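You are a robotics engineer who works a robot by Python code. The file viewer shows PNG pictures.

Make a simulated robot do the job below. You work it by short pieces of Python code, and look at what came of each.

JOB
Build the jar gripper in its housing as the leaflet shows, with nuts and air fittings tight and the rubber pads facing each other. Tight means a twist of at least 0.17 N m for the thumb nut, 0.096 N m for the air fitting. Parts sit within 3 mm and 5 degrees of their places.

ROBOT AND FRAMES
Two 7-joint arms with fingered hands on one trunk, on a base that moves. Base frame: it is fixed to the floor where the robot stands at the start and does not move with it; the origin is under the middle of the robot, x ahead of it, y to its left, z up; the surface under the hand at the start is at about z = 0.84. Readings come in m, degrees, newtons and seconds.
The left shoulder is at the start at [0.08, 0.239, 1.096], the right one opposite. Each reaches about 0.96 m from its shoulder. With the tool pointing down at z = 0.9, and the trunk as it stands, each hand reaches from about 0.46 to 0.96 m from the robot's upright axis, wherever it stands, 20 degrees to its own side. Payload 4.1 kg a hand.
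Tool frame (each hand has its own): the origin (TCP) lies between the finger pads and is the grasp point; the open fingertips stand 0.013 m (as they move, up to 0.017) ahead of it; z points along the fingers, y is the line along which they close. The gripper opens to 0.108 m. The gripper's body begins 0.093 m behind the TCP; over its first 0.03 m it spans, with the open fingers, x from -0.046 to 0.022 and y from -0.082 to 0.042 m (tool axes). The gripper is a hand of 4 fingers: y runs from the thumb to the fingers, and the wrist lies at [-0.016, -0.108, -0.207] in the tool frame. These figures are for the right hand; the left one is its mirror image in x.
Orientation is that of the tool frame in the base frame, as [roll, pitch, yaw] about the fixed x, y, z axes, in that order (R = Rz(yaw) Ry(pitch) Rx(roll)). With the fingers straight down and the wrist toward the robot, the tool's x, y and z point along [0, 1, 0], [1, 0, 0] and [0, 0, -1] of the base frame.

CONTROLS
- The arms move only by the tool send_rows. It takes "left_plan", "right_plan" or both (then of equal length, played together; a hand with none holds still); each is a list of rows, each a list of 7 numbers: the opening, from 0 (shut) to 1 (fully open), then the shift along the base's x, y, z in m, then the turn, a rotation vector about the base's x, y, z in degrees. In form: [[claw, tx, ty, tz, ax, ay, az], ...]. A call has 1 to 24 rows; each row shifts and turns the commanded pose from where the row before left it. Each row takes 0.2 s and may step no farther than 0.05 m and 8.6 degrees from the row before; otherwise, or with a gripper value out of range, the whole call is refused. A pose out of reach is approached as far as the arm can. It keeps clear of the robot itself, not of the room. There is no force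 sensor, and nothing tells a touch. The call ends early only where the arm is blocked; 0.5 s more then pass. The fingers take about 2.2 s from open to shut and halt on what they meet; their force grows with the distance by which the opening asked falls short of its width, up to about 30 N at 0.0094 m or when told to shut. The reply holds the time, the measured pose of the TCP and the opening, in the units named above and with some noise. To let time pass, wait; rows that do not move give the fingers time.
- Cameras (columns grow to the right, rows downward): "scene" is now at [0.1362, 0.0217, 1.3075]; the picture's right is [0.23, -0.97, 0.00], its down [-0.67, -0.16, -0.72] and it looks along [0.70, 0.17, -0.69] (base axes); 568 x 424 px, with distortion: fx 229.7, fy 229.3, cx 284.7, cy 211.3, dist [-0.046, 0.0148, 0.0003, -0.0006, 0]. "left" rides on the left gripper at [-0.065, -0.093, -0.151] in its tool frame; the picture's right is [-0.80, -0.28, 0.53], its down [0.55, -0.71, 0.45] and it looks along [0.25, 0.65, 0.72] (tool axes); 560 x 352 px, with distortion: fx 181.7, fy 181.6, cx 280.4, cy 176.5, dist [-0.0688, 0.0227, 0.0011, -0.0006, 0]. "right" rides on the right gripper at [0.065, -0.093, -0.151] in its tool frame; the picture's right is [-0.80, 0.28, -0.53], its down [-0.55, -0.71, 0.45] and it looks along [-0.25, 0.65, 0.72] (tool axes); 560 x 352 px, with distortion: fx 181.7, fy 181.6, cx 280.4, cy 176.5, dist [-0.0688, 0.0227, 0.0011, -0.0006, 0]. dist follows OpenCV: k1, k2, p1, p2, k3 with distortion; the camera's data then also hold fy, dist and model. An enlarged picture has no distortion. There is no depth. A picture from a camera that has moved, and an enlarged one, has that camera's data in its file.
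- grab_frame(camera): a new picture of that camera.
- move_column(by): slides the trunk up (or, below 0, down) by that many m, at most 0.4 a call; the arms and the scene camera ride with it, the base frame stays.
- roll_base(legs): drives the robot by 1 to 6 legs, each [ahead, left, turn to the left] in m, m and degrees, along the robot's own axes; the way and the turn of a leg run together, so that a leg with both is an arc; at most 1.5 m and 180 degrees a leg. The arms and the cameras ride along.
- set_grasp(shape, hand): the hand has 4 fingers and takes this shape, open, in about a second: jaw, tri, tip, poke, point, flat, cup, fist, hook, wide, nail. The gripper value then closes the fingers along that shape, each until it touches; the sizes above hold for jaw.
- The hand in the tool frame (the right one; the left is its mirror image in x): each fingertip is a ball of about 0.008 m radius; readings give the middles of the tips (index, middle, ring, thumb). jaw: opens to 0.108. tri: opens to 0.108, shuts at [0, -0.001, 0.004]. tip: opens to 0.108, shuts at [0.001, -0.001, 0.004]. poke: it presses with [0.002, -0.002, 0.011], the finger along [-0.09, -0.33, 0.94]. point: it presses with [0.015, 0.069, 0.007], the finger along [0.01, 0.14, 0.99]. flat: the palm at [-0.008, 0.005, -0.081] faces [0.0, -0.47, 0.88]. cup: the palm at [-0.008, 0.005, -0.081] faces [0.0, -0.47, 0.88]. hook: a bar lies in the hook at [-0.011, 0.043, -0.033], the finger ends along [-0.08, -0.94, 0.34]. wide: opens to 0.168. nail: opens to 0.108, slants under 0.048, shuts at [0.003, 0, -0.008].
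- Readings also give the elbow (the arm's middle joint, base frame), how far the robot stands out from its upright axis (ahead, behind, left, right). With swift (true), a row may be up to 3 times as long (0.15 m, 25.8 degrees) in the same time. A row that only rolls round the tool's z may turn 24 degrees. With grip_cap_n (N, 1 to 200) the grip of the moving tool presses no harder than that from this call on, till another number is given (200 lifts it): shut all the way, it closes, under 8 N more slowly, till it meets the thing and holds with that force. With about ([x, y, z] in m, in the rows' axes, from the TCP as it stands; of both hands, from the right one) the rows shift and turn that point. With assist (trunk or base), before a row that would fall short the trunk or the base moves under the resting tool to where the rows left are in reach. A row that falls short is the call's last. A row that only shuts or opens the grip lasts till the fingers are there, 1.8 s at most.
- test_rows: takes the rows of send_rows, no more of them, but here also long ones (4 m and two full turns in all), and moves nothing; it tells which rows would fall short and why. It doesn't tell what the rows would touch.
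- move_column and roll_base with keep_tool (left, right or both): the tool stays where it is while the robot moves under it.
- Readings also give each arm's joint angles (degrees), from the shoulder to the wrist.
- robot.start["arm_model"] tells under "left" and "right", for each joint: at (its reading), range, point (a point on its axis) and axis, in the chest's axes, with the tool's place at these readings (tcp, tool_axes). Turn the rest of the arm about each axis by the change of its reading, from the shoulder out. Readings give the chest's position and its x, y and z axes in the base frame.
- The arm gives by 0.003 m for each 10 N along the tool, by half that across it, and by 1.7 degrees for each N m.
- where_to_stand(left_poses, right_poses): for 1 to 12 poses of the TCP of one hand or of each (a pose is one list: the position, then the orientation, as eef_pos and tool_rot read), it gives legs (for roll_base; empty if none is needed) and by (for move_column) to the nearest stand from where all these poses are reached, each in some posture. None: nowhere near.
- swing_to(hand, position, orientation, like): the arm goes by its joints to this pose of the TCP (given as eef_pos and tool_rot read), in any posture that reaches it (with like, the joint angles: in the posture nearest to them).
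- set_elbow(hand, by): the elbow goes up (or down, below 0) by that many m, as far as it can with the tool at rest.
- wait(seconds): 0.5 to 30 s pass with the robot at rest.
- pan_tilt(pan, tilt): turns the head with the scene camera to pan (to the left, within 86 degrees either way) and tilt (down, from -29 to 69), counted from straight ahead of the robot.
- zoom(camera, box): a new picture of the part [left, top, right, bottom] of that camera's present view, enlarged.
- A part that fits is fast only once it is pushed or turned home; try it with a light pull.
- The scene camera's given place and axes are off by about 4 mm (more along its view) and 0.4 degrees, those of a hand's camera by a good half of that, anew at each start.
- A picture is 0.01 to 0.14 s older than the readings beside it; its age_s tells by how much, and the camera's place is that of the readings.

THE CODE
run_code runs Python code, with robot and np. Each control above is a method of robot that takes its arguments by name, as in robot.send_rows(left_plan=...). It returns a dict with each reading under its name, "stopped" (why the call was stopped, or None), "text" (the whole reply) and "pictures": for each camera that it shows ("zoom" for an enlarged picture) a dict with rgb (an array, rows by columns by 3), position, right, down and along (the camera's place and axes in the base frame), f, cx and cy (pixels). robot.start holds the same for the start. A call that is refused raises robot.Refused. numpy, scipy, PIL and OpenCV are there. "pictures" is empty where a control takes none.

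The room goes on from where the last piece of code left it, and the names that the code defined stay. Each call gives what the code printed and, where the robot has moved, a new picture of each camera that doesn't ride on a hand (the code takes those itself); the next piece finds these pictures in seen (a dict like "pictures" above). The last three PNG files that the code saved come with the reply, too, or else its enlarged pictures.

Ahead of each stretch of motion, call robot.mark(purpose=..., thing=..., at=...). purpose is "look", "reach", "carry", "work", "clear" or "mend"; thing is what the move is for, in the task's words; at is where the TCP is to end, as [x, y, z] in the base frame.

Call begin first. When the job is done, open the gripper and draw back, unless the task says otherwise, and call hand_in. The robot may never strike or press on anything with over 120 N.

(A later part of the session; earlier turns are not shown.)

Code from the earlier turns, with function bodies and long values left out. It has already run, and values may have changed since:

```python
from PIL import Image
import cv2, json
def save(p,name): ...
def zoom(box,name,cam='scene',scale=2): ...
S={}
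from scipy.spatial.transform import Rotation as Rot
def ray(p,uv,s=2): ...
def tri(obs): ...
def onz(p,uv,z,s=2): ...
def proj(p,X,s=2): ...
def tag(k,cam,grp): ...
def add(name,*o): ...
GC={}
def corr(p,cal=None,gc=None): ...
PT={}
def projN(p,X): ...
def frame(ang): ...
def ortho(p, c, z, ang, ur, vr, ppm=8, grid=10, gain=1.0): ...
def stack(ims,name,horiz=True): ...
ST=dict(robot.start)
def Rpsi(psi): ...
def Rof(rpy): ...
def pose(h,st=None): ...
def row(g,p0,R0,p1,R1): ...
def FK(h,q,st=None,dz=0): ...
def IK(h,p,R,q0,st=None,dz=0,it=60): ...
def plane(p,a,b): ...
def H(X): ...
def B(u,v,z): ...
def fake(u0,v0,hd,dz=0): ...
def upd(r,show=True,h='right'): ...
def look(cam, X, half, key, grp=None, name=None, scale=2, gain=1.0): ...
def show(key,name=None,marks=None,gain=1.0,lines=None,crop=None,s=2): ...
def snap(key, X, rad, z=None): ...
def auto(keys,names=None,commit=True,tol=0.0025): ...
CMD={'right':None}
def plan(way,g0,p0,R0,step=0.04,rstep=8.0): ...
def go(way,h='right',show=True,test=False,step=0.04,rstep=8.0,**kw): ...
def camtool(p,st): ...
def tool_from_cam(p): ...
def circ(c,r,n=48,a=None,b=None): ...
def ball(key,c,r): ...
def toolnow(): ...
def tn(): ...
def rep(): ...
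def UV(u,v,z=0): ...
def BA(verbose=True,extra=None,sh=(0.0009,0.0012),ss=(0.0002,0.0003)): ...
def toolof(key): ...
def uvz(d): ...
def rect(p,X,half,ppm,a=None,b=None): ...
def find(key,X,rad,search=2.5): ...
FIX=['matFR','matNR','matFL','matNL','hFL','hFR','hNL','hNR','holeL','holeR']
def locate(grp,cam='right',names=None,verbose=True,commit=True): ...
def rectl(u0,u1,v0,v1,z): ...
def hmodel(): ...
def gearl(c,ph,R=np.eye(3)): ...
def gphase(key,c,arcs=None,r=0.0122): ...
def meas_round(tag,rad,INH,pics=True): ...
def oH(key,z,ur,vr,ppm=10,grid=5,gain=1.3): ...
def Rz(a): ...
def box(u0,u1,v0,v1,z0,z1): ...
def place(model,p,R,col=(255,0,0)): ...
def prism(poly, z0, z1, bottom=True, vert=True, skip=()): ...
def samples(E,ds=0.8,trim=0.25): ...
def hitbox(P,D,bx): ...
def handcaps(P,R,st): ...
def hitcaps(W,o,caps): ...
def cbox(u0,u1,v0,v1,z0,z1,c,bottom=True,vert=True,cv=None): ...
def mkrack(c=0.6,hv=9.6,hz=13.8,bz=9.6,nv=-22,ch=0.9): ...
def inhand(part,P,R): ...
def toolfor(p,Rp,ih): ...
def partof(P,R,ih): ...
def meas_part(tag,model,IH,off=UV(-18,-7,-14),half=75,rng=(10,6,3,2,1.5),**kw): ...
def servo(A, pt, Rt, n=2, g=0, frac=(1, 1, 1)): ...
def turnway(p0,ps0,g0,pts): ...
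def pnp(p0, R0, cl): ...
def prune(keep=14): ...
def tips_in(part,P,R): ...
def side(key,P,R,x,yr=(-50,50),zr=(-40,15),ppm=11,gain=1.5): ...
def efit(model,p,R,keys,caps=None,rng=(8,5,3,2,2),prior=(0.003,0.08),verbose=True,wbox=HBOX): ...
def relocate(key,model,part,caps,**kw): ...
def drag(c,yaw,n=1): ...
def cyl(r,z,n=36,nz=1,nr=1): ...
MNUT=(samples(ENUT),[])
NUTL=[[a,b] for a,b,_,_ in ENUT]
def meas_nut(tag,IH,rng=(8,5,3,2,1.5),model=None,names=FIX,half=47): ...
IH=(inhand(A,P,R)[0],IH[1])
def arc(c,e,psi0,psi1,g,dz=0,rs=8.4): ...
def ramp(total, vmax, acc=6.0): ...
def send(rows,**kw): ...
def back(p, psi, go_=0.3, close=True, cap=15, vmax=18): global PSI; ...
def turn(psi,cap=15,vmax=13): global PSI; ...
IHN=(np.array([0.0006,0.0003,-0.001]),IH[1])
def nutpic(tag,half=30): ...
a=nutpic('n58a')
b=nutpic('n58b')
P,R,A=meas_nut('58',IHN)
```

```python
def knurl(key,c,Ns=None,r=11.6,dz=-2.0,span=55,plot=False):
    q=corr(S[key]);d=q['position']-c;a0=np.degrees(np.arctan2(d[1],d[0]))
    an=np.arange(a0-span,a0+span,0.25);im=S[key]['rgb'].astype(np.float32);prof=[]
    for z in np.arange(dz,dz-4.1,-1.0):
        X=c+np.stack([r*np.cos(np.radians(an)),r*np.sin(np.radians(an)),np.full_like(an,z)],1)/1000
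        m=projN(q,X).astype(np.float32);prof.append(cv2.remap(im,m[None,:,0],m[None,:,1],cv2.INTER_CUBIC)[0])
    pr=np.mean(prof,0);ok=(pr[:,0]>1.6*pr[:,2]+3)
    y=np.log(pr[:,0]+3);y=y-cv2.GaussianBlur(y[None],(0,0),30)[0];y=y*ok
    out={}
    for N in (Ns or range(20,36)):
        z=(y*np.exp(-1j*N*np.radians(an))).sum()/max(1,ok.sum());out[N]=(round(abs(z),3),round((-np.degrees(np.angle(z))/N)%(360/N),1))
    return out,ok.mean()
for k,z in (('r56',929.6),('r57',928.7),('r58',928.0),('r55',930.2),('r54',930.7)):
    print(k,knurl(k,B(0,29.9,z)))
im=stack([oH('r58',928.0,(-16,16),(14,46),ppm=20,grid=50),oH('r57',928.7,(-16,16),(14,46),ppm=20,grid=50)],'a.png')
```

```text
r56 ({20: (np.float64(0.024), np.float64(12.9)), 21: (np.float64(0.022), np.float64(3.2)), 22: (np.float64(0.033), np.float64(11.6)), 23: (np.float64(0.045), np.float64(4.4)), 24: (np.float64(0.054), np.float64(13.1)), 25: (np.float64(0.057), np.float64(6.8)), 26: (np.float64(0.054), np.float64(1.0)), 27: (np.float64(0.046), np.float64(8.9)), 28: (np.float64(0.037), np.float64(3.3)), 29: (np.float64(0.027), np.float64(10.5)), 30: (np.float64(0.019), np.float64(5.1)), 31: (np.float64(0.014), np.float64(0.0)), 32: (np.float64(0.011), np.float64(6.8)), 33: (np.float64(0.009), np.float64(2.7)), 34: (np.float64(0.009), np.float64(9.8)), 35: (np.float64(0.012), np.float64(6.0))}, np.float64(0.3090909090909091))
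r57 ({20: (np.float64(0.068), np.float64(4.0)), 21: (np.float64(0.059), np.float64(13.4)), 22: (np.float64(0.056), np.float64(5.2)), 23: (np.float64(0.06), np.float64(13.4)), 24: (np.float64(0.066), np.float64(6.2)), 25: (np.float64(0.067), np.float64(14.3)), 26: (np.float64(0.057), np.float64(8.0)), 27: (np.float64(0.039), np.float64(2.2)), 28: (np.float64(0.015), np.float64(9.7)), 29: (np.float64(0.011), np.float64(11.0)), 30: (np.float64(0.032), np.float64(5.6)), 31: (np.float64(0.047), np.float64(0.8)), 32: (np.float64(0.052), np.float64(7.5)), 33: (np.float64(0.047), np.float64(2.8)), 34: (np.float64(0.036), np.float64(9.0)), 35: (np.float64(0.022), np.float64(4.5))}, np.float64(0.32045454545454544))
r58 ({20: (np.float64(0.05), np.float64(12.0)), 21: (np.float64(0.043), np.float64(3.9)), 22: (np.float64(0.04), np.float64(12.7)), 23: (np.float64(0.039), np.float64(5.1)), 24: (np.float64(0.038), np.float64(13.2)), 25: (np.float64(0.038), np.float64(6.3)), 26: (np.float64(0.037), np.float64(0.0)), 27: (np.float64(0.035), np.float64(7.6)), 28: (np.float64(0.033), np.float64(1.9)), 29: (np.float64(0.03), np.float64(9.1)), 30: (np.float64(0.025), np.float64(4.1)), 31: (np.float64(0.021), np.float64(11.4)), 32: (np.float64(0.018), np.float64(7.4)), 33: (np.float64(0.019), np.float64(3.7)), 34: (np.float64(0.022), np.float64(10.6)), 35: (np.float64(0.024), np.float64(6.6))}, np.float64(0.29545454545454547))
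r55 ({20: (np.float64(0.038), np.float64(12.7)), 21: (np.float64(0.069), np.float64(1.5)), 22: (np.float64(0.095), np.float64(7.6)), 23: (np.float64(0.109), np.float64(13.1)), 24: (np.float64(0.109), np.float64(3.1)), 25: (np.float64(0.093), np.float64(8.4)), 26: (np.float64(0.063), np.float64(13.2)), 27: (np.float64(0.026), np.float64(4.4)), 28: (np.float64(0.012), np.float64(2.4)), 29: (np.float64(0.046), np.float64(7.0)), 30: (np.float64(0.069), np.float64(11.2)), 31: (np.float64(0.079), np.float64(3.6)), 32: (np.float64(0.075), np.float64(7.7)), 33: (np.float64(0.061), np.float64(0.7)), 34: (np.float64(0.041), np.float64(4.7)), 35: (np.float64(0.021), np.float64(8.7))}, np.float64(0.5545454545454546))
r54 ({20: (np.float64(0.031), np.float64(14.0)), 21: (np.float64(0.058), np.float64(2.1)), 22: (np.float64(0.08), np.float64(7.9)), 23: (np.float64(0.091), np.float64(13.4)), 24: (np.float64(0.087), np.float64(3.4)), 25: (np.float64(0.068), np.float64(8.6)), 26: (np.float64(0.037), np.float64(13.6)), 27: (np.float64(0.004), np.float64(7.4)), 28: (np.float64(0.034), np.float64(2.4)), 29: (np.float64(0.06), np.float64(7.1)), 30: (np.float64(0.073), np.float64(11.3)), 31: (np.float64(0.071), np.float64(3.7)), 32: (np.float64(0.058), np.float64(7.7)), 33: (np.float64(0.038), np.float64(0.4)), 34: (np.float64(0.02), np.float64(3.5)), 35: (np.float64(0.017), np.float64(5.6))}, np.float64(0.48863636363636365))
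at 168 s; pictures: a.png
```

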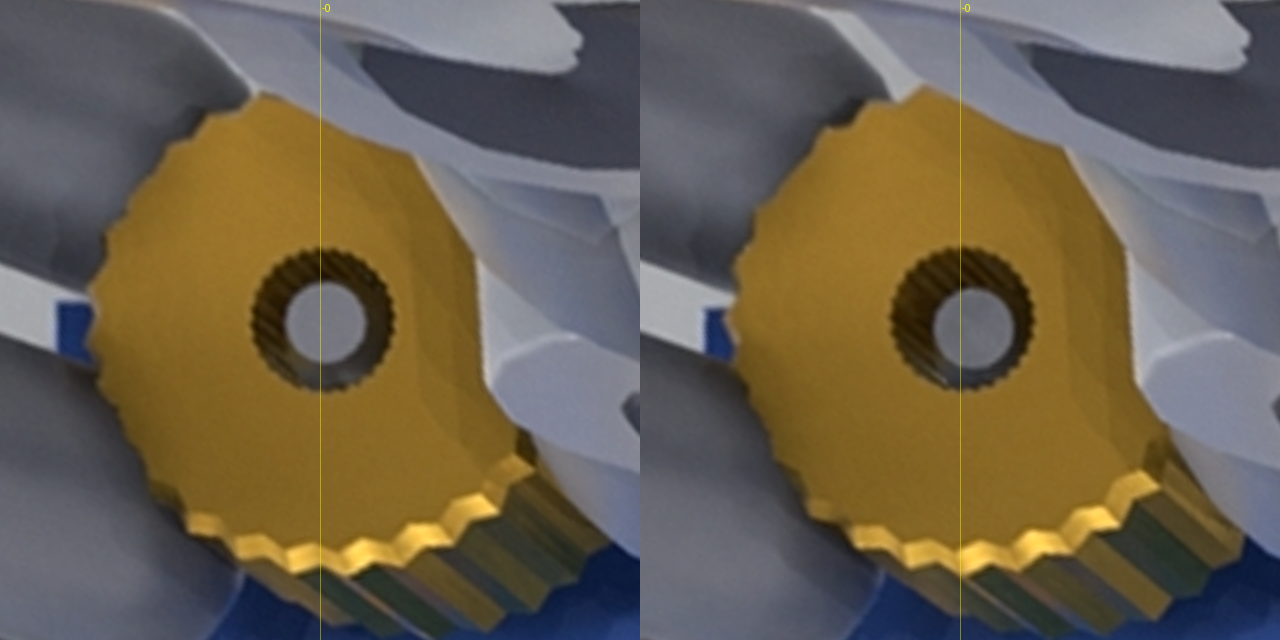

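```python
def knurl(key,c,Ns=(24,),verbose=False):
    q=corr(S[key]);an=np.radians(np.arange(0,360,0.5));rr=np.arange(8.0,13.6,0.05);im=cv2.GaussianBlur(S[key]['rgb'].astype(np.float32),(0,0),0.8)
    X=c+np.stack([rr[None]*np.cos(an)[:,None],rr[None]*np.sin(an)[:,None],np.zeros((len(an),len(rr)))],2).reshape(-1,3)/1000
    m=projN(q,X).astype(np.float32).reshape(len(an),len(rr),2);pr=cv2.remap(im,m[...,0],m[...,1],cv2.INTER_CUBIC)
    ref=pr[:,:20].mean(1);ok=(ref[:,0]>1.8*ref[:,2]+3)&(pr[:,:20].std(1).max(1)<4)
    dev=np.linalg.norm(pr-ref[:,None],axis=2);thr=0.4*dev.max(1)
    j=(dev>thr[:,None]).argmax(1);r=rr[j];ok&=(r>9.8)&(r<12.8)&(dev.max(1)>25)
    w=ok.astype(np.float32);k=np.ones(61)
    def cs(x):return np.convolve(np.r_[x[-30:],x,x[:30]],k,'valid')
    y=np.clip(r-cs(r*w)/np.maximum(cs(w),1),-0.4,0.4)*w
    out={}
    for N in Ns:
        z=(y*np.exp(-1j*N*an)).sum()/max(1,w.sum());out[N]=(round(float(abs(z)),3),round(float((-np.degrees(np.angle(z))/N)%(360/N)),1))
    return out,round(float(w.mean()),2)
for k,z in (('r54',930.7),('r55',930.2),('r56',929.6),('r57',928.7),('r58',928.0)):
    print(k,knurl(k,B(0,29.9,z),range(22,28)))
```

```text
r54 ({22: (0.017, 6.5), 23: (0.01, 13.1), 24: (0.017, 5.4), 25: (0.017, 10.5), 26: (0.024, 1.1), 27: (0.003, 12.4)}, 0.82)
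r55 ({22: (0.011, 9.1), 23: (0.023, 15.1), 24: (0.011, 4.2), 25: (0.017, 11.0), 26: (0.025, 13.7), 27: (0.003, 12.4)}, 0.73)
r56 ({22: (0.02, 12.7), 23: (0.009, 8.7), 24: (0.014, 14.4), 25: (0.03, 9.1), 26: (0.021, 13.7), 27: (0.051, 12.1)}, 0.71)
r57 ({22: (0.033, 4.1), 23: (0.011, 1.7), 24: (0.009, 9.7), 25: (0.022, 3.4), 26: (0.012, 8.0), 27: (0.031, 5.6)}, 0.78)
r58 ({22: (0.016, 8.9), 23: (0.013, 8.1), 24: (0.01, 3.0), 25: (0.031, 8.9), 26: (0.016, 1.7), 27: (0.05, 10.8)}, 0.69)
at 168 s; pictures: none, as the robot has not moved
```

```python
def polar(key,c,r0=8,r1=14,dr=0.05,da=0.25):
    q=corr(S[key]);an=np.radians(np.arange(0,360,da));rr=np.arange(r0,r1,dr)
    X=c+np.stack([rr[:,None]*np.cos(an)[None],rr[:,None]*np.sin(an)[None],np.zeros((len(rr),len(an)))],2).reshape(-1,3)/1000
    m=projN(q,X).astype(np.float32).reshape(len(rr),len(an),2)
    return cv2.remap(S[key]['rgb'],m[...,0],m[...,1],cv2.INTER_CUBIC)
ims=[polar(k,B(0,29.9,z)) for k,z in (('r54',930.7),('r55',930.2),('r56',929.6),('r57',928.7),('r58',928.0))]
Image.fromarray(np.clip(np.vstack(ims)*1.5,0,255).astype(np.uint8)).save('a.png')
```

```text
at 168 s; pictures: a.png
```

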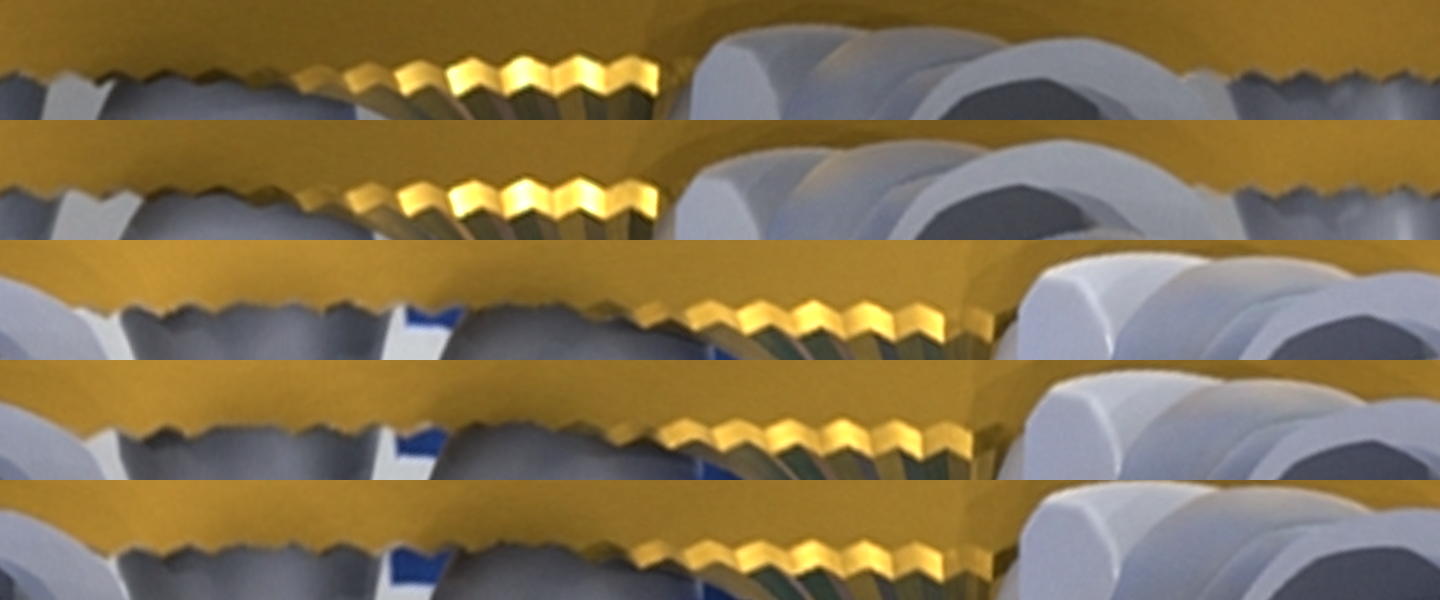

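```python
def knurl(key,c,N=28):
    pr=polar(key,c,9.0,13.0).astype(np.float32);an=np.radians(np.arange(0,360,0.25))
    ref=pr[:10].mean(0);ok=(ref[:,0]>1.8*ref[:,2]+3)
    dev=np.linalg.norm(pr-ref[None],axis=2);mx=dev.max(0);r=9+0.05*(dev>0.45*mx[None]).argmax(0)
    ok&=(r>10.2)&(r<12.4)&(mx>45);w=ok.astype(float);n=int(round(360/N*4))
    def cs(x):return np.convolve(np.r_[x[-n:],x,x[:n]],np.ones(n),'same')[n:-n]
    good=cs(w)>n-1;y=(r-cs(r)/n)*good
    z=(y*np.exp(-1j*N*an)).sum()/max(1,good.sum());return round(float(abs(z)),3),round(float((-np.degrees(np.angle(z))/N)%(360/N)),1),round(float(good.mean()),2)
for k,z in (('r54',930.7),('r55',930.2),('r56',929.6),('r57',928.7),('r58',928.0)):
    print(k,[knurl(k,B(0,29.9,z),N) for N in (26,27,28,29)])
back(B(-1.9,30.5,925.4),10,cap=30)
P,R,A=meas_nut('59',IHN);print(knurl('r59',A[0]))
turn(-125,cap=30)
P,R,A2=meas_nut('60',IHN);print(knurl('r60',A2[0]))
Image.fromarray(np.clip(np.vstack([polar('r58',B(0,29.9,928.0)),polar('r59',A[0]),polar('r60',A2[0])])*1.5,0,255).astype(np.uint8)).save('b.png')
stack([show('r59',s=1,gain=1.3),show('r60',s=1,gain=1.3),show('s60',s=1,gain=1.3,lines=place(NUTL,*A2))],'a.png')
```

```text
r54 [(0.045, 13.0, 0.51), (0.011, 11.5, 0.51), (0.094, 10.1, 0.52), (0.069, 10.9, 0.52)]
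r55 [(0.048, 13.0, 0.52), (0.016, 10.1, 0.53), (0.085, 10.2, 0.53), (0.052, 11.5, 0.53)]
r56 [(0.015, 13.2, 0.53), (0.066, 12.3, 0.53), (0.083, 3.4, 0.53), (0.027, 8.8, 0.53)]
r57 [(0.007, 6.1, 0.56), (0.065, 6.3, 0.56), (0.075, 10.3, 0.56), (0.02, 2.6, 0.57)]
r58 [(0.01, 2.6, 0.55), (0.077, 11.3, 0.55), (0.097, 2.8, 0.55), (0.048, 7.8, 0.55)]
t 174.9 stop None H [ -0.9  29.1 927.4] rot [-179.9, 0.1, 99.7] psi 9.7 w 0.017 elbow [ 210.2 -315.1 1264.2] q [108.0, 82.6, -112.7, 106.3, -102.2, 45.4, -124.9]
  tips [[10.1, 14.2, 4.1], [-8.6, 16.8, 4.5], [-27.8, -7.7, -64.8], [-1.0, -16.0, 2.4]]
r59 {'matFR': 0.9, 'hFL': 0.6, 'hNL': 0.8, 'holeL': 0.2, 'holeR': 0.6} shift [-0.6  0.3  0.4] sd [0.2 0.2 0.1]
   tool [ -1.2  28.6 927.7] tool-cmd [ 0.7  -1.92  2.33] eef-tool [ 0.25  0.54 -0.33] rot [-0.21  0.12 -0.19]
pred [ -1.8  28.9 928.7] axis [0.7 0.7]
part [ -0.4  29.7 928.3] axis [1.3 0.6] in hand [-0.7  1.2 -0.6]
(0.078, 2.7, 0.46)
t 178.0 stop None H [  1.2  31.3 927.4] rot [179.7, -0.2, -35.6] psi -125.6 w 0.0154 elbow [  78.8 -175.6 1240.8] q [103.1, 53.5, -113.6, 68.6, -69.8, 107.0, -17.6]
  tips [[9.7, 14.3, 3.8], [-7.5, 15.8, 4.1], [-27.4, -4.2, -71.5], [0.1, -16.7, 2.6]]
r60 {'matNR': 0.2, 'hFL': 0.4, 'hFR': 0.4} shift [-1.   1.1  1.1] sd [0.2 0.3 0.2]
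   tool [ -0.4  30.9 928. ] tool-cmd [1.46 0.4  2.56] eef-tool [ 1.6   0.42 -0.56] rot [-0.38 -0.06 -0.53]
pred [  0.2  31.1 929. ] axis [-0.7 -1. ]
part [  0.1  30.2 927.5] axis [-1.1 -1.6] in hand [-0.1  0.9  0.5]
(0.071, 2.7, 0.53)
at 178 s; pictures: scene, b.png, a.png
```

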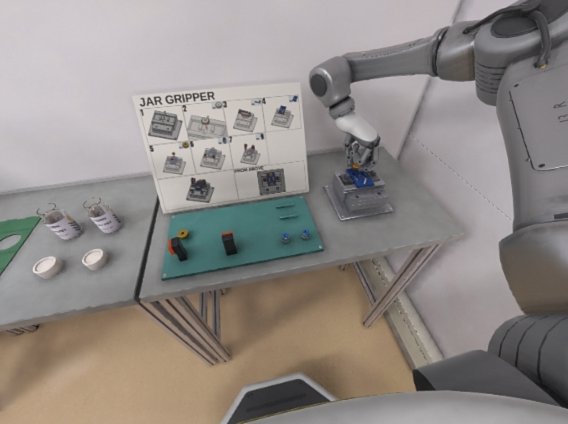

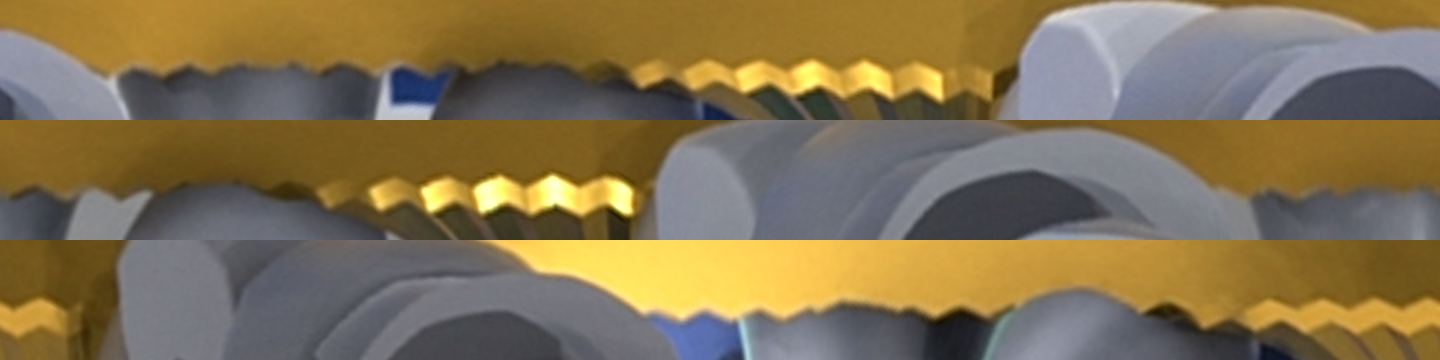

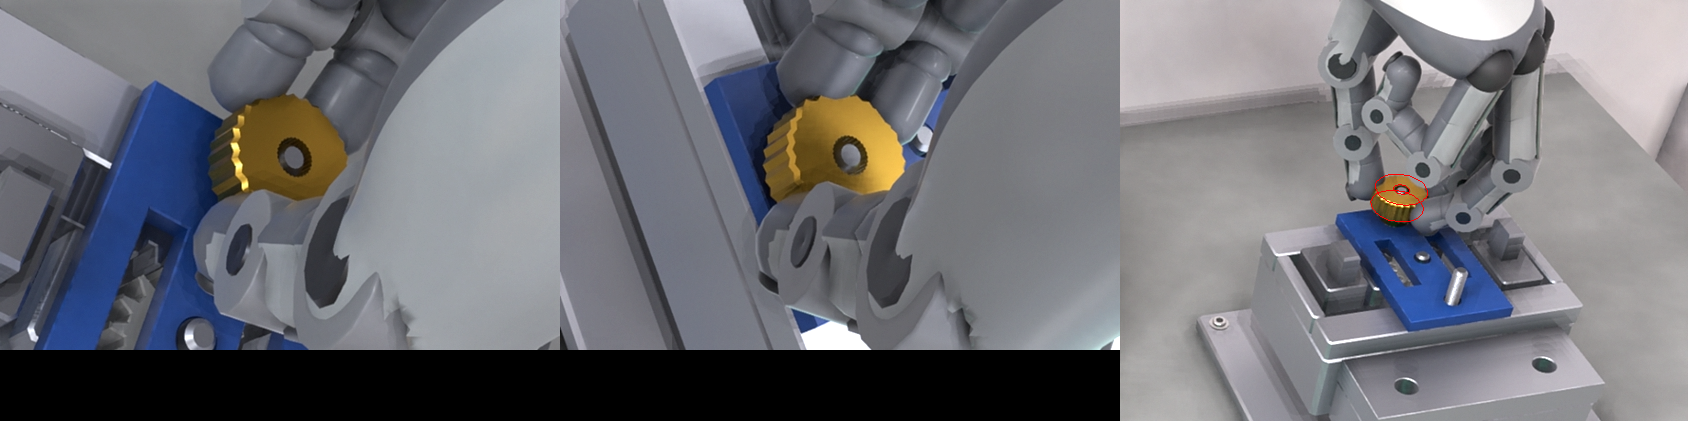

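```python
turn(-266,cap=30)
P,R,A=meas_nut('61',IHN);print(knurl('r61',A[0]))
Image.fromarray(np.clip(np.vstack([polar('r58',B(0,29.9,928.0)),polar('r60',A2[0]),polar('r61',A[0])])*1.5,0,255).astype(np.uint8)).save('b.png')
look('scene',B(0,29.8,920),22,'s61z')
stack([nutpic('n61'),show('s61z',s=1,gain=1.3)],'a.png')
```

```text
t 181.1 stop None H [  0.3  36.1 929.9] rot [-179.9, 0.3, -175.9] psi 94.1 w 0.0128 elbow [ 206.4 -286.3 1213.8] q [93.9, 77.8, -111.0, 81.8, -27.6, 58.9, 93.0]
  tips [[9.7, 16.0, 4.7], [-10.9, 0.1, -3.1], [-27.4, -4.2, -71.5], [0.2, -16.9, 2.3]]
r61 {'matFR': 0.5, 'matNR': 0.3, 'matFL': 0.9, 'hFR': 0.9, 'hNR': 1.6, 'holeL': 0.5, 'holeR': 0.9} shift [-0.5  0.9 -0.1] sd [0.2 0.1 0.1]
   tool [  0.9  36.6 929.7] tool-cmd [2.77 6.12 4.26] eef-tool [-0.61 -0.5   0.24] rot [-0.08 -0.21  0.14]
pred [  0.5  36.1 930.7] axis [-0.6  0.8]
part [  1.1  36.  931.4] axis [-0.5  1.1] in hand [ 0.6 -0.3 -1.8]
(0.047, 5.2, 0.02)
at 181 s; pictures: scene, b.png, a.png
```

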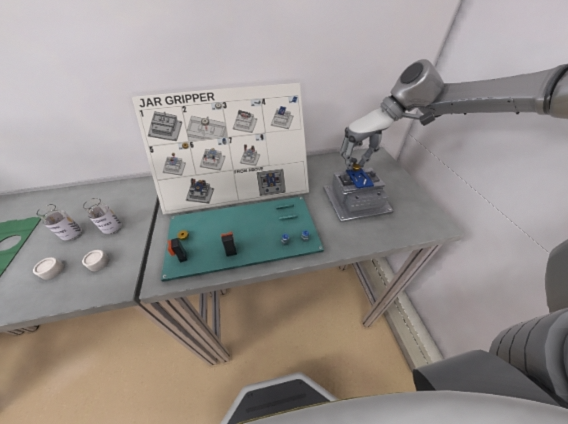

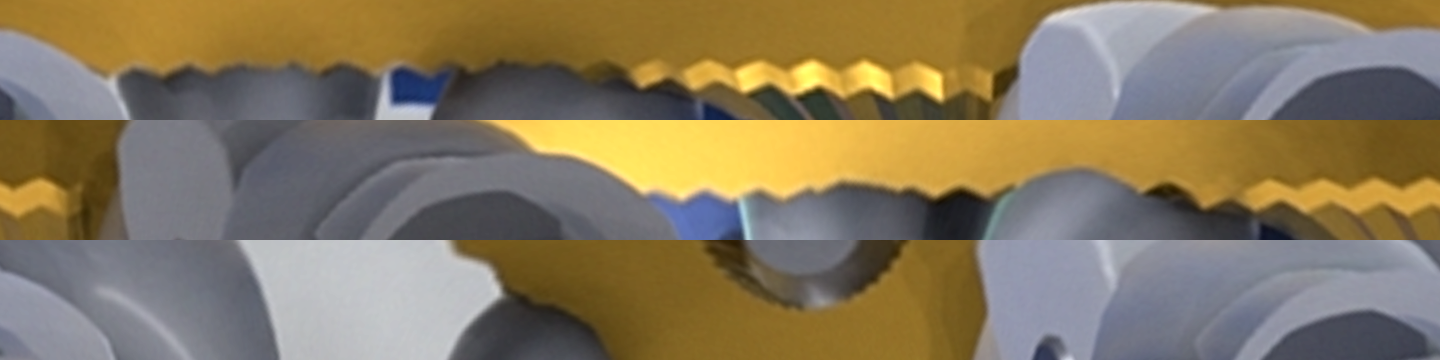

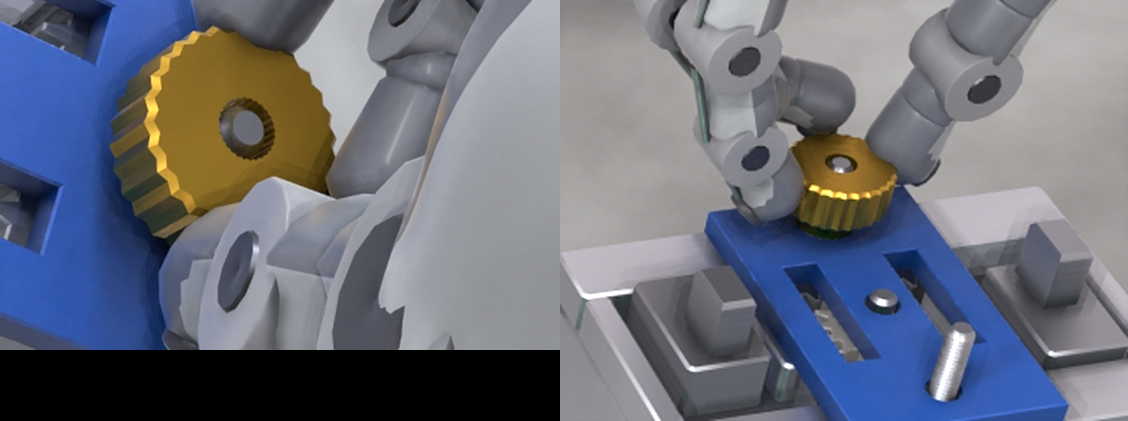

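```python
ims=[oH(k,z,(-6,6),(24,36),ppm=30,grid=50,gain=1.6) for k,z in (('r56',929.6),('r57',928.7),('r58',928.0),('r59',928.0),('r60',927.6),('r61',927.3))]
stack([stack(ims[:3],None),stack(ims[3:],None)],'a.png',horiz=False)
for k in ('r56','r57','r58','r59','r60','r61'):
    d=uvz(corr(S[k])['position']-B(0,30,928));print(k,d,(d[:2]/d[2]).round(2))
A=efit(MNUT,B(0,29.9,927.3),A2[1],['r61','s61'],handcaps(P,R,ST),rng=(5,3,2,1.5),prior=(0.002,[0.04,0.04,0.0001]))
print(knurl('r61',A[0]))
print(ST['right_fingertips'])
```

```text
r56 [ 84.13 -76.28 151.52] [ 0.56 -0.5 ]
r57 [ 84.3  -75.4  151.15] [ 0.56 -0.5 ]
r58 [ 84.62 -75.43 150.96] [ 0.56 -0.5 ]
r59 [-70.71 -92.16 149.94] [-0.47 -0.61]
r60 [-16.43 114.32 150.  ] [-0.11  0.76]
r61 [ 84.44 -71.57 151.77] [ 0.56 -0.47]
fit [  0.1  30.  927.2] rot uvz [  0.59  -1.63 -47.8 ] n [41, 59] med 0.45 inl 0.69
(0.085, 5.1, 0.57)
[[0.0097, 0.016, 0.0047], [-0.0109, 0.0001, -0.0031], [-0.0274, -0.0042, -0.0715], [0.0002, -0.0169, 0.0023]]
at 181 s; pictures: a.png
```

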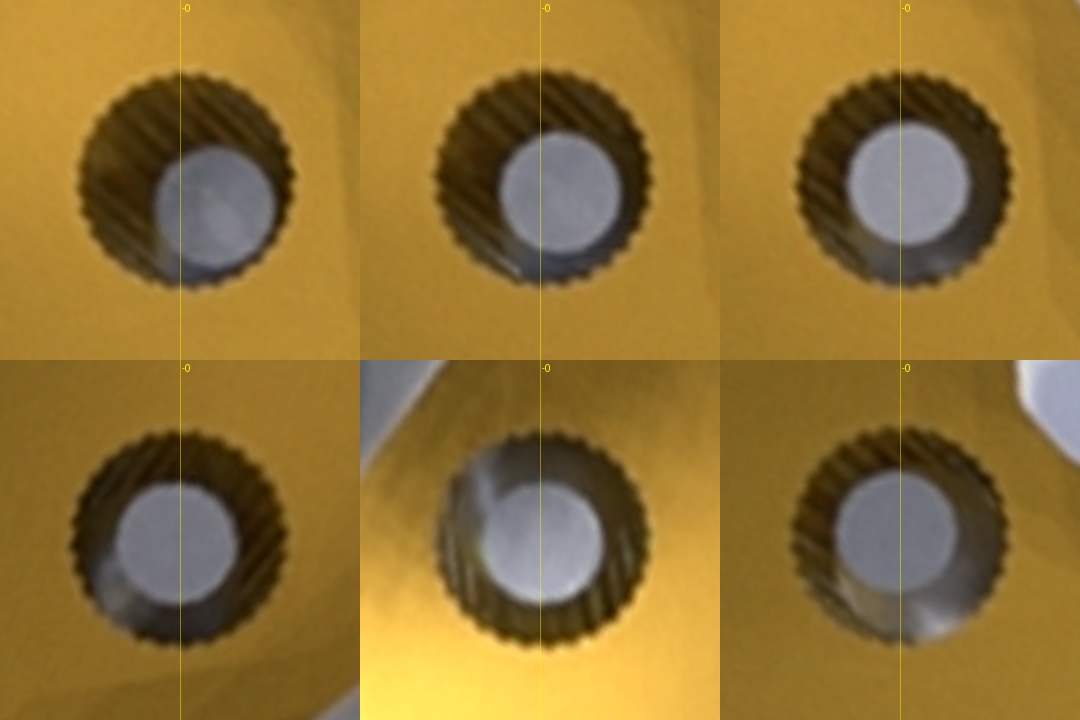

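```python
def avg(n=12):
    E=[];D=[]
    for i in range(n):
        r=robot.grab_frame(camera='right')
        if 'right_tool_rot' in r:
            p,R=pose('right',r)
        else:
            f=r['pictures']['right'];f.update(cam='right',grp='tmp',st=dict(ST));S['tmp_f']=f;GC.pop('tmp',None);p,R=toolof('tmp_f')
        E.append(Rot.from_matrix(R@CMD['right'][1].T).as_rotvec(degrees=True));D.append(uvz(p-CMD['right'][0]))
    E=np.array(E);D=np.array(D);print('rot',E.mean(0).round(2),'sd',E.std(0).round(2),'pos',D.mean(0).round(2),'sd',D.std(0).round(2));return E.mean(0),D.mean(0)
def avgloc(n=3,names=None):
    E=[];D=[]
    for i in range(n):
        P,R=locate('tmpl',names=names or FIX,commit=False,verbose=False)
        E.append(Rot.from_matrix(R@CMD['right'][1].T).as_rotvec(degrees=True));D.append(uvz(P-CMD['right'][0]))
    E=np.array(E);D=np.array(D);print('loc rot',E.mean(0).round(2),'sd',E.std(0).round(2),'pos',D.mean(0).round(2),'sd',D.std(0).round(2));return E.mean(0),D.mean(0)
l0=avg();l1=avgloc()
r=send([[0.3,0,0,0,0,0,0]]);CMD['right']=(*CMD['right'][:2],0.3);upd(r)
u0=avg();u1=avgloc()
P,R=locate('r62',names=FIX,commit=False);look('right',B(0,30,925),47,'r62');print(knurl('r62',B(0.1,30,927.2)))
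show('r62','a.png',gain=1.3)
```

```text
rot [-0.12 -0.2   0.11] sd [0. 0. 0.] pos [2.05 6.17 4.8 ] sd [0. 0. 0.]
loc rot [-0.08 -0.21  0.14] sd [0. 0. 0.] pos [2.77 6.12 4.26] sd [0. 0. 0.]
t 182.9 stop None H [ -0.7  29.2 927.7] rot [-179.8, -0.1, -176.2] psi 93.8 w 0.0354 elbow [ 206.8 -285.2 1213.2] q [93.6, 78.1, -111.2, 82.7, -27.7, 58.2, 93.4]
  tips [[10.0, 23.3, 4.2], [-9.5, 25.7, 4.2], [-27.0, -7.3, -60.4], [-2.6, -25.1, 2.9]]
rot [-0.09  0.18 -0.24] sd [0. 0. 0.] pos [ 0.52 -1.7   0.86] sd [0. 0. 0.]
loc rot [-0.1   0.14 -0.22] sd [0. 0. 0.] pos [ 1.27 -1.09  1.24] sd [0. 0. 0.]
r62 {'matFR': 0.3, 'matNR': 0.4, 'matFL': 0.3, 'hFR': 0.6, 'hNR': 1.9, 'holeL': 1.1, 'holeR': 1.0} shift [ 0.5  0.6 -0.5] sd [0.2 0.1 0.1]
   tool [ -0.6  29.4 926.6] tool-cmd [ 1.27 -1.09  1.24] eef-tool [-0.1  -0.23  1.06] rot [-0.1   0.14 -0.22]
(0.081, 6.8, 0.64)
at 183 s; pictures: scene, a.png
```

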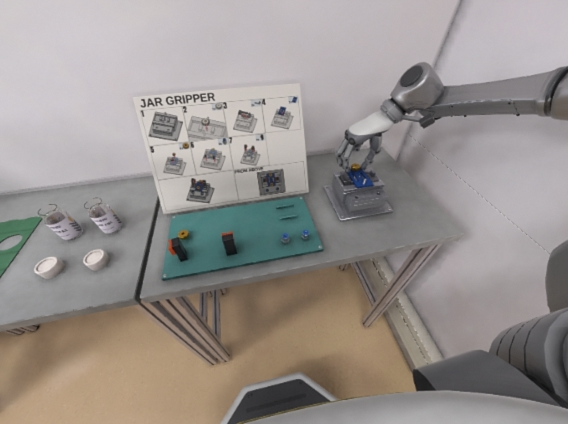

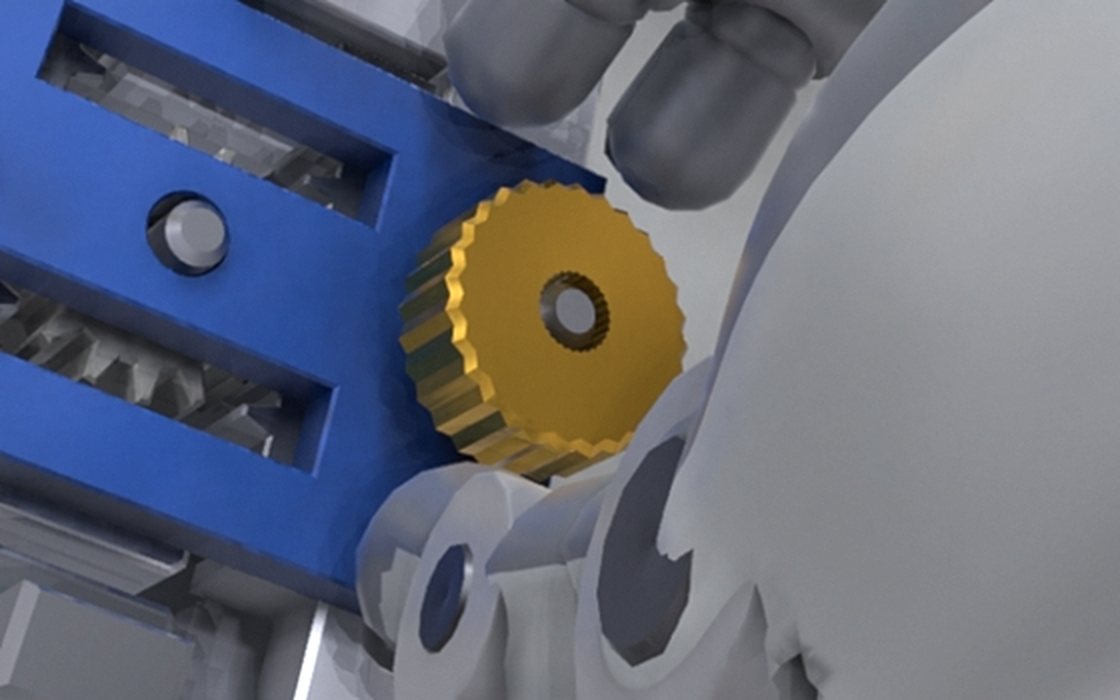

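```python
back(B(-1.6,30.9,925.2),-15,cap=30)
def state(tag,c,rot=True):
    P,R=locate('r'+tag,names=FIX,commit=False);look('right',c,40,'r'+tag);print('knurl',knurl('r'+tag,c),'reading rot',Rot.from_matrix(pose('right')[1]@CMD['right'][1].T).as_rotvec(degrees=True).round(2));return P,R
NC=B(0.0,29.9,927.3)
state('63',NC)
turn(-37,cap=30,vmax=5)
state('64',NC)
stack([show('r63',s=1,gain=1.3),show('r64',s=1,gain=1.3)],'a.png')
```

```text
t 188.2 stop None H [  0.4  28.7 927.3] rot [-179.9, 0.3, 74.7] psi -15.3 w 0.0137 elbow [ 184.1 -287.8 1277.6] q [109.9, 76.3, -112.2, 107.4, -108.8, 62.5, -93.7]
  tips [[10.6, 14.6, 3.1], [-8.6, 14.5, 3.9], [-27.1, -6.3, -64.7], [0.2, -15.9, 2.2]]
r63 {'matFR': 0.7, 'hFL': 1.0, 'holeL': 0.4, 'holeR': 0.5} shift [-0.3 -0.3 -0.1] sd [0.2 0.2 0.1]
   tool [  0.4  28.8 927.1] tool-cmd [ 1.97 -2.13  1.87] eef-tool [ 0.03 -0.05  0.23] rot [-0.2   0.21 -0.28]
knurl (0.07, 7.5, 0.48) reading rot [-0.26  0.17 -0.3 ]
t 189.7 stop None H [ -3.4  33.3 927.3] rot [179.7, -0.2, 53.4] psi -36.6 w 0.0133 elbow [ 151.7 -255.8 1281.8] q [109.9, 70.1, -111.5, 104.0, -106.3, 75.5, -74.1]
  tips [[7.6, 11.3, 3.5], [-10.5, 16.0, 5.1], [-27.4, -4.8, -71.0], [0.2, -15.9, 2.2]]
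r64 {'matFR': 0.3, 'hFL': 0.8, 'holeL': 0.2, 'holeR': 0.4} shift [-0.3  1.   0.2] sd [0.2 0.2 0.1]
   tool [ -3.2  32.1 927.4] tool-cmd [-1.55  1.17  2.25] eef-tool [-0.26  1.26 -0.15] rot [ 0.19 -0.31  0.38]
knurl (0.041, 6.2, 0.31) reading rot [-0.02 -0.36  0.4 ]
at 190 s; pictures: scene, a.png
```

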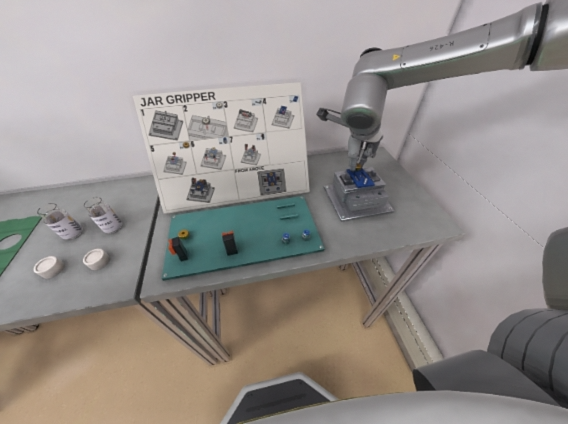

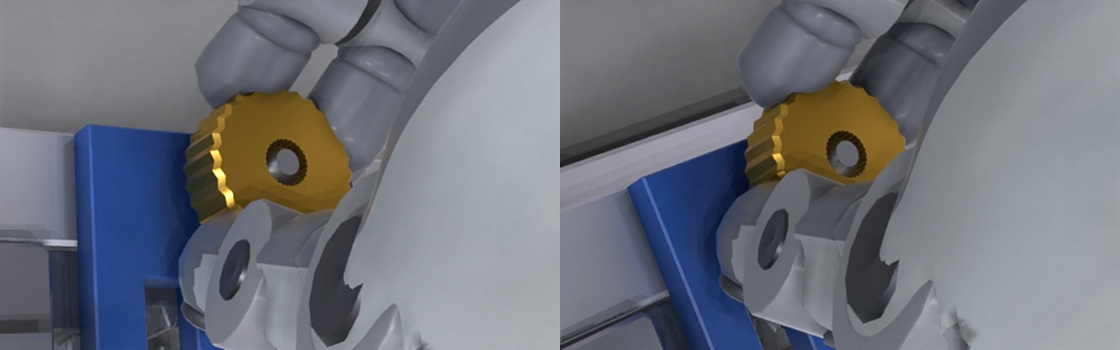

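```python
robot.mark(purpose='clear',thing='thumb nut',at=list(map(float,B(-1.6,25,965))))
r=send([[0.32,0,0,0,0,0,0]]);CMD['right']=(*CMD['right'][:2],0.32);upd(r)
state('65',NC)
print('nut2',H(PT['nut2']))
def capclear(caps,boxes):
    # least distance (mm) of hand capsules from boxes given in H as (lo,hi)
    out=[]
    for lo,hi in boxes:
        m=1e9
        for a,b,rad in caps:
            X=np.array([H(a+(b-a)*t) for t in np.linspace(0,1,12)]);d=np.linalg.norm(np.maximum(0,np.maximum(np.array(lo)-X,X-np.array(hi))),axis=1).min()-rad*1000;m=min(m,d)
        out.append(round(m,1))
    return out
F1=((-498,-136,849),(-470,-108,910))
for ps in (10,-20,-37,-55,-77.8):
    print(ps,capclear(handcaps(B(-482.4,-63.7,865),Rpsi(ps),ST),[F1]))
for ps in (-37,-55):
    go([(B(-1.6,28,960),Rpsi(-37),0.32),(B(-60,-20,978),Rpsi(-37),0.32),(B(-420,-60,965),Rpsi(ps),0.32),(B(-483,-63,910),Rpsi(ps),0.32),(B(-483,-63,863),Rpsi(ps),0.32)],test=True)
show('r65','a.png',s=1,gain=1.3)
```

```text
t 191.4 stop None H [ -0.6  29.9 928.4] rot [-179.9, 0.0, 53.0] psi -37.0 w 0.0358 elbow [ 157.2 -253.8 1277. ] q [109.9, 70.2, -111.6, 104.0, -106.0, 75.8, -74.2]
  tips [[9.1, 25.6, 3.8], [-9.7, 25.2, 3.9], [-27.1, -6.7, -59.6], [-1.1, -26.4, 3.2]]
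r65 {'matFR': 0.2, 'hFL': 0.2, 'holeL': 0.1, 'holeR': 0.6} shift [-0.1  0.3  1.3] sd [0.2 0.2 0.2]
   tool [ -0.3  28.4 927.7] tool-cmd [ 1.34 -2.52  2.48] eef-tool [-0.32  1.48  0.72] rot [ 0.03  0.01 -0.03]
knurl (0.09, 7.1, 0.8) reading rot [ 0.06  0.08 -0.  ]
nut2 [-482.4  -63.7  865.2]
10 [np.float64(-19.7)]
-20 [np.float64(-14.1)]
-37 [np.float64(-1.5)]
-55 [np.float64(9.4)]
-77.8 [np.float64(7.2)]
18 every row is in reach
right fingertips at the last pose, as now bent (base frame): [[0.532, 0.386, 0.861], [0.52, 0.37, 0.861], [0.485, 0.376, 0.925], [0.485, 0.408, 0.862]]
18 every row is in reach
right fingertips at the last pose, as now bent (base frame): [[0.528, 0.378, 0.861], [0.513, 0.367, 0.861], [0.481, 0.384, 0.925], [0.49, 0.414, 0.862]]
at 191 s; pictures: scene, a.png
```

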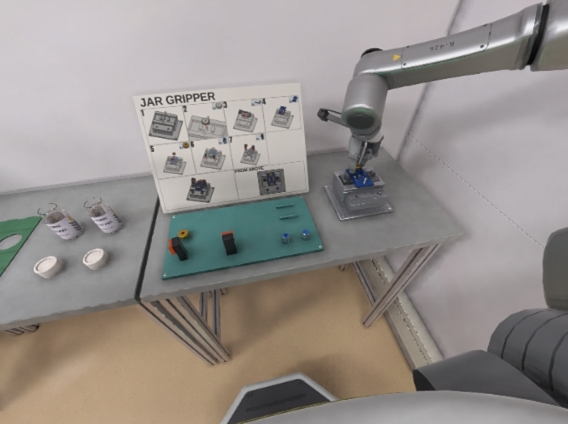

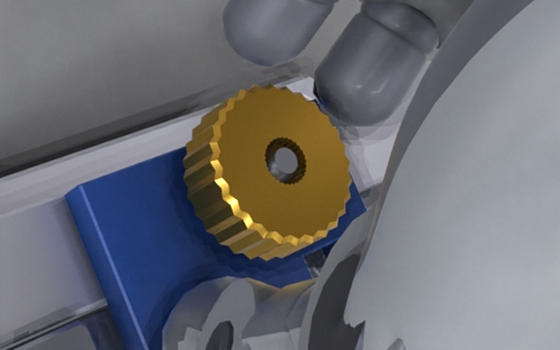

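```python
print([ (ps,capclear(handcaps(B(-482.4,-63.7,865),Rpsi(ps),ST),[F1])) for ps in (-58,-62,-66,-70)])
PS2=-62
robot.mark(purpose='reach',thing='second thumb nut',at=list(map(float,B(-482.4,-63.7,865))))
r=go([(B(-1.6,30,950),Rpsi(-37),0.32),(B(-20,15,972),Rpsi(-37),0.32),(B(-80,-20,980),Rpsi(-40),0.32),(B(-420,-58,965),Rpsi(PS2),0.32),(B(-465,-61,950),Rpsi(PS2),0.32),(B(-482,-62,925),Rpsi(PS2),0.32),(B(-483.5,-62.5,895),Rpsi(PS2),0.32,2)],step=0.045);PSI=PS2
P,R=locate('r66',names=FIX+['nut2'],commit=False)
look('right',B(-482,-70,875),90,'r66');look('scene',B(-482,-80,880),45,'s66');locate('s66','scene',names=FIX,commit=False,verbose=False)
N2=(PT['nut2'],np.eye(3))
stack([show('r66',s=1,gain=1.3,lines=place(NUTL,*N2)),show('s66',s=1,gain=1.3,lines=place(NUTL,*N2))],'a.png')
```

```text
[(-58, [np.float64(8.9)]), (-62, [np.float64(8.4)]), (-66, [np.float64(8.0)]), (-70, [np.float64(7.6)])]
t 195.9 stop None H [-481.   -63.7  897.3] rot [-179.9, 0.1, 28.0] psi -62.0 w 0.0353 elbow [-277.6 -173.1 1231.1] q [117.7, 0.6, -105.1, 61.8, -70.4, 98.5, -32.0]
  tips [[9.1, 25.6, 3.8], [-9.7, 25.2, 3.9], [-27.1, -6.7, -59.6], [-1.1, -26.4, 3.2]]
  cmd [-483.5  -62.5  895. ] meas-cmd [-0.7 -2.7  2.3]
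r66 {'matFR': 0.8, 'matFL': 0.8, 'matNL': 0.7, 'hFL': 0.2, 'hNL': 0.3, 'holeL': 0.3, 'holeR': 0.6, 'nut2': 0.1} shift [1.2 0.6 0.3] sd [0.2 0.2 0.1]
   tool [-482.2  -64.4  896.1] tool-cmd [ 1.34 -1.9   1.15] eef-tool [1.15 0.67 1.15] rot [ 0.11  0.08 -0.02]
at 196 s; pictures: scene, a.png
```

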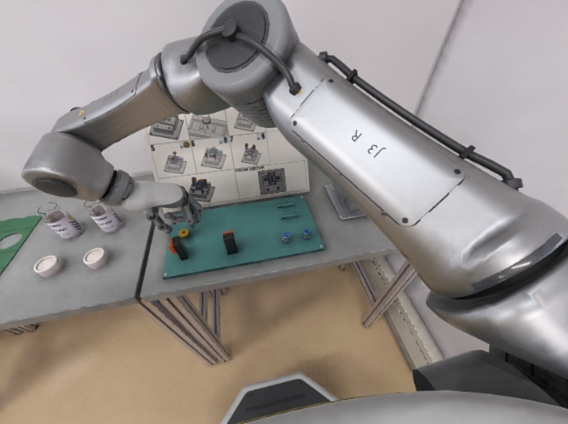

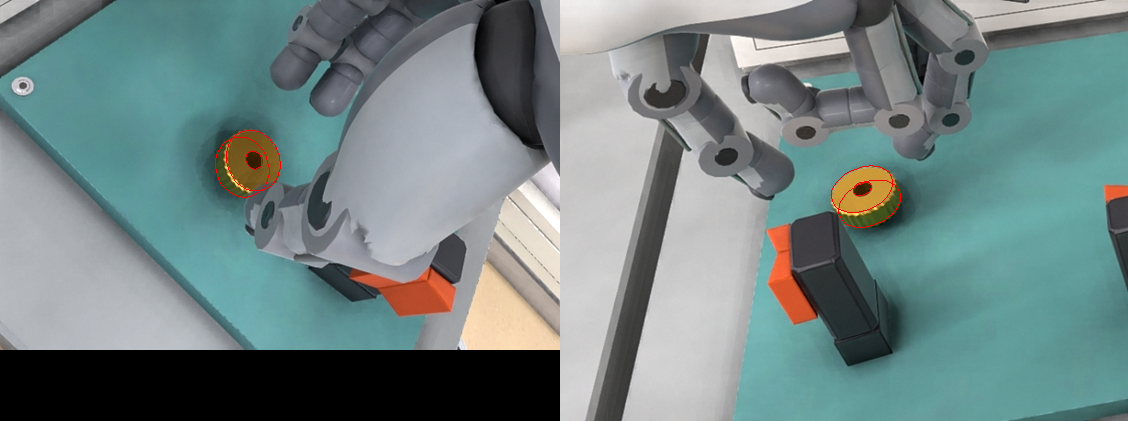

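```python
Rg=Rpsi(PS2)
r=go([(B(-483.7,-62.0,872),Rg,0.3),(B(-483.7,-62.0,863.5),Rg,0.3,2)],step=0.012)
P,R=locate('r67',names=FIX+['nut2'],commit=False)
look('right',B(-482,-64,862),60,'r67');look('scene',B(-482,-80,880),45,'s67')
stack([show('r67',s=1,gain=1.3,lines=place(NUTL,*N2)),show('s67',s=1,gain=1.3)],'a.png')
print((1000*R.T@(PT['nut2']-P)).round(1))
```

```text
t 197.0 stop None H [-482.9  -63.3  864.6] rot [-179.9, 0.1, 28.0] psi -62.0 w 0.0322 elbow [-284.9 -170.5 1213.7] q [115.2, -1.1, -106.4, 60.9, -71.6, 96.8, -31.1]
  tips [[9.2, 23.7, 3.9], [-10.0, 23.7, 3.5], [-27.1, -6.7, -59.6], [-2.2, -24.7, 2.7]]
  cmd [-483.7  -62.   863.5] meas-cmd [-1.1 -1.1  1.1]
r67 {'matFR': 0.5, 'matFL': 0.4, 'matNL': 0.8, 'hFL': 0.3, 'hNL': 0.3, 'holeL': 0.5, 'holeR': 0.6, 'nut2': 0.5} shift [-0.3 -0.4  0.2] sd [0.2 0.1 0.1]
   tool [-482.7  -63.6  865.5] tool-cmd [ 1.   -1.6   1.98] eef-tool [-0.17  0.27 -0.88] rot [ 0.1   0.08 -0.01]
[-0.2  0.2  0.3]
at 197 s; pictures: scene, a.png
```

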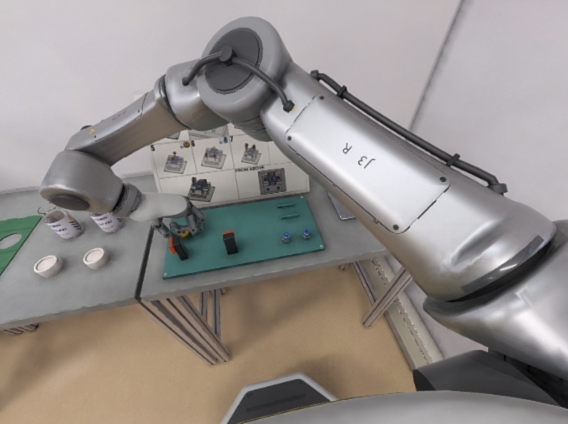

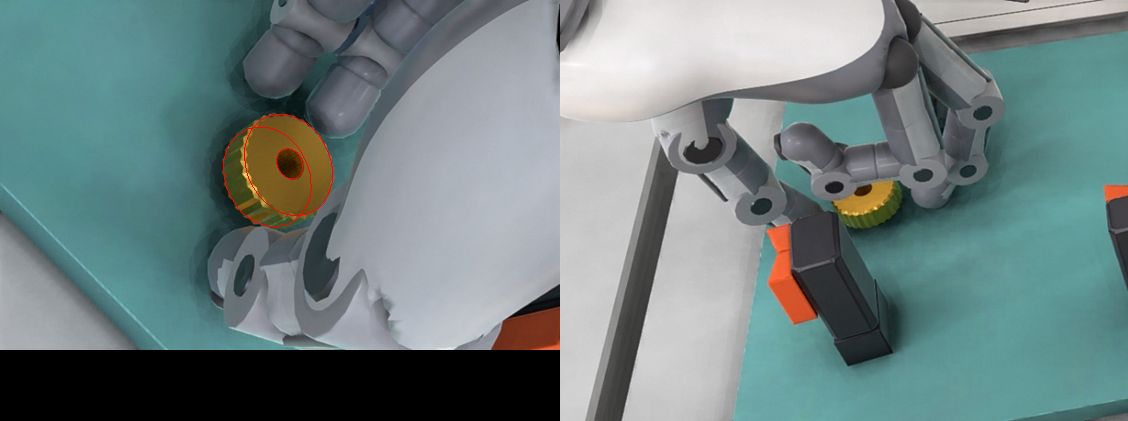

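```python
r=send([[0,0,0,0,0,0,0]],grip_cap_n=15);CMD['right']=(*CMD['right'][:2],0);upd(r)
if 0.013<ST['right_grip_width']<0.025:
    robot.mark(purpose='carry',thing='second thumb nut',at=list(map(float,B(0,-29.8,931))))
    r=go([(B(-483.7,-62.0,875),Rg,0,2),(B(-483.5,-61,925),Rg,0,2)])
    P,R,A=meas_nut('68',IHN)
    stack([show('r68',s=1,gain=1.3,lines=place(NUTL,*A)),show('s68',s=1,gain=1.3,lines=place(NUTL,*A))],'a.png')
```

```text
t 198.5 stop None H [-482.7  -61.5  865.7] rot [-179.9, 0.1, 28.0] psi -62.0 w 0.0178 elbow [-284.9 -170.5 1213.7] q [115.1, -1.2, -106.4, 60.7, -71.6, 96.8, -31.2]
  tips [[10.3, 13.8, 3.0], [-8.8, 15.9, 4.2], [-27.0, -7.3, -63.9], [-0.3, -16.6, 3.0]]
t 199.8 stop None H [-482.7  -60.8  927.2] rot [-179.9, 0.2, 27.9] psi -62.1 w 0.0175 elbow [-273.7 -175.1 1249. ] q [119.7, 2.0, -103.5, 61.3, -69.8, 100.9, -33.7]
  tips [[9.0, 14.8, 4.0], [-9.5, 15.9, 3.8], [-27.9, -5.4, -72.2], [0.0, -17.9, 2.7]]
  cmd [-483.5  -61.   925. ] meas-cmd [ 0.4 -0.7  2.2]
r68 {'matFR': 0.5, 'matFL': 0.9, 'matNL': 0.7, 'hFL': 0.1, 'holeL': 0.6, 'holeR': 0.2} shift [ 0.5 -0.6  1.5] sd [0.2 0.2 0.2]
   tool [-483.   -62.5  927.2] tool-cmd [ 0.54 -1.45  2.2 ] eef-tool [ 0.23  1.65 -0.  ] rot [ 0.15  0.11 -0.04]
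pred [-482.8  -61.8  928.2] axis [ 1.  -0.6]
part [-481.5  -63.3  926.5] axis [ 1.  -2.5] in hand [-1.2  1.1  0.7]
at 200 s; pictures: scene, a.png
```

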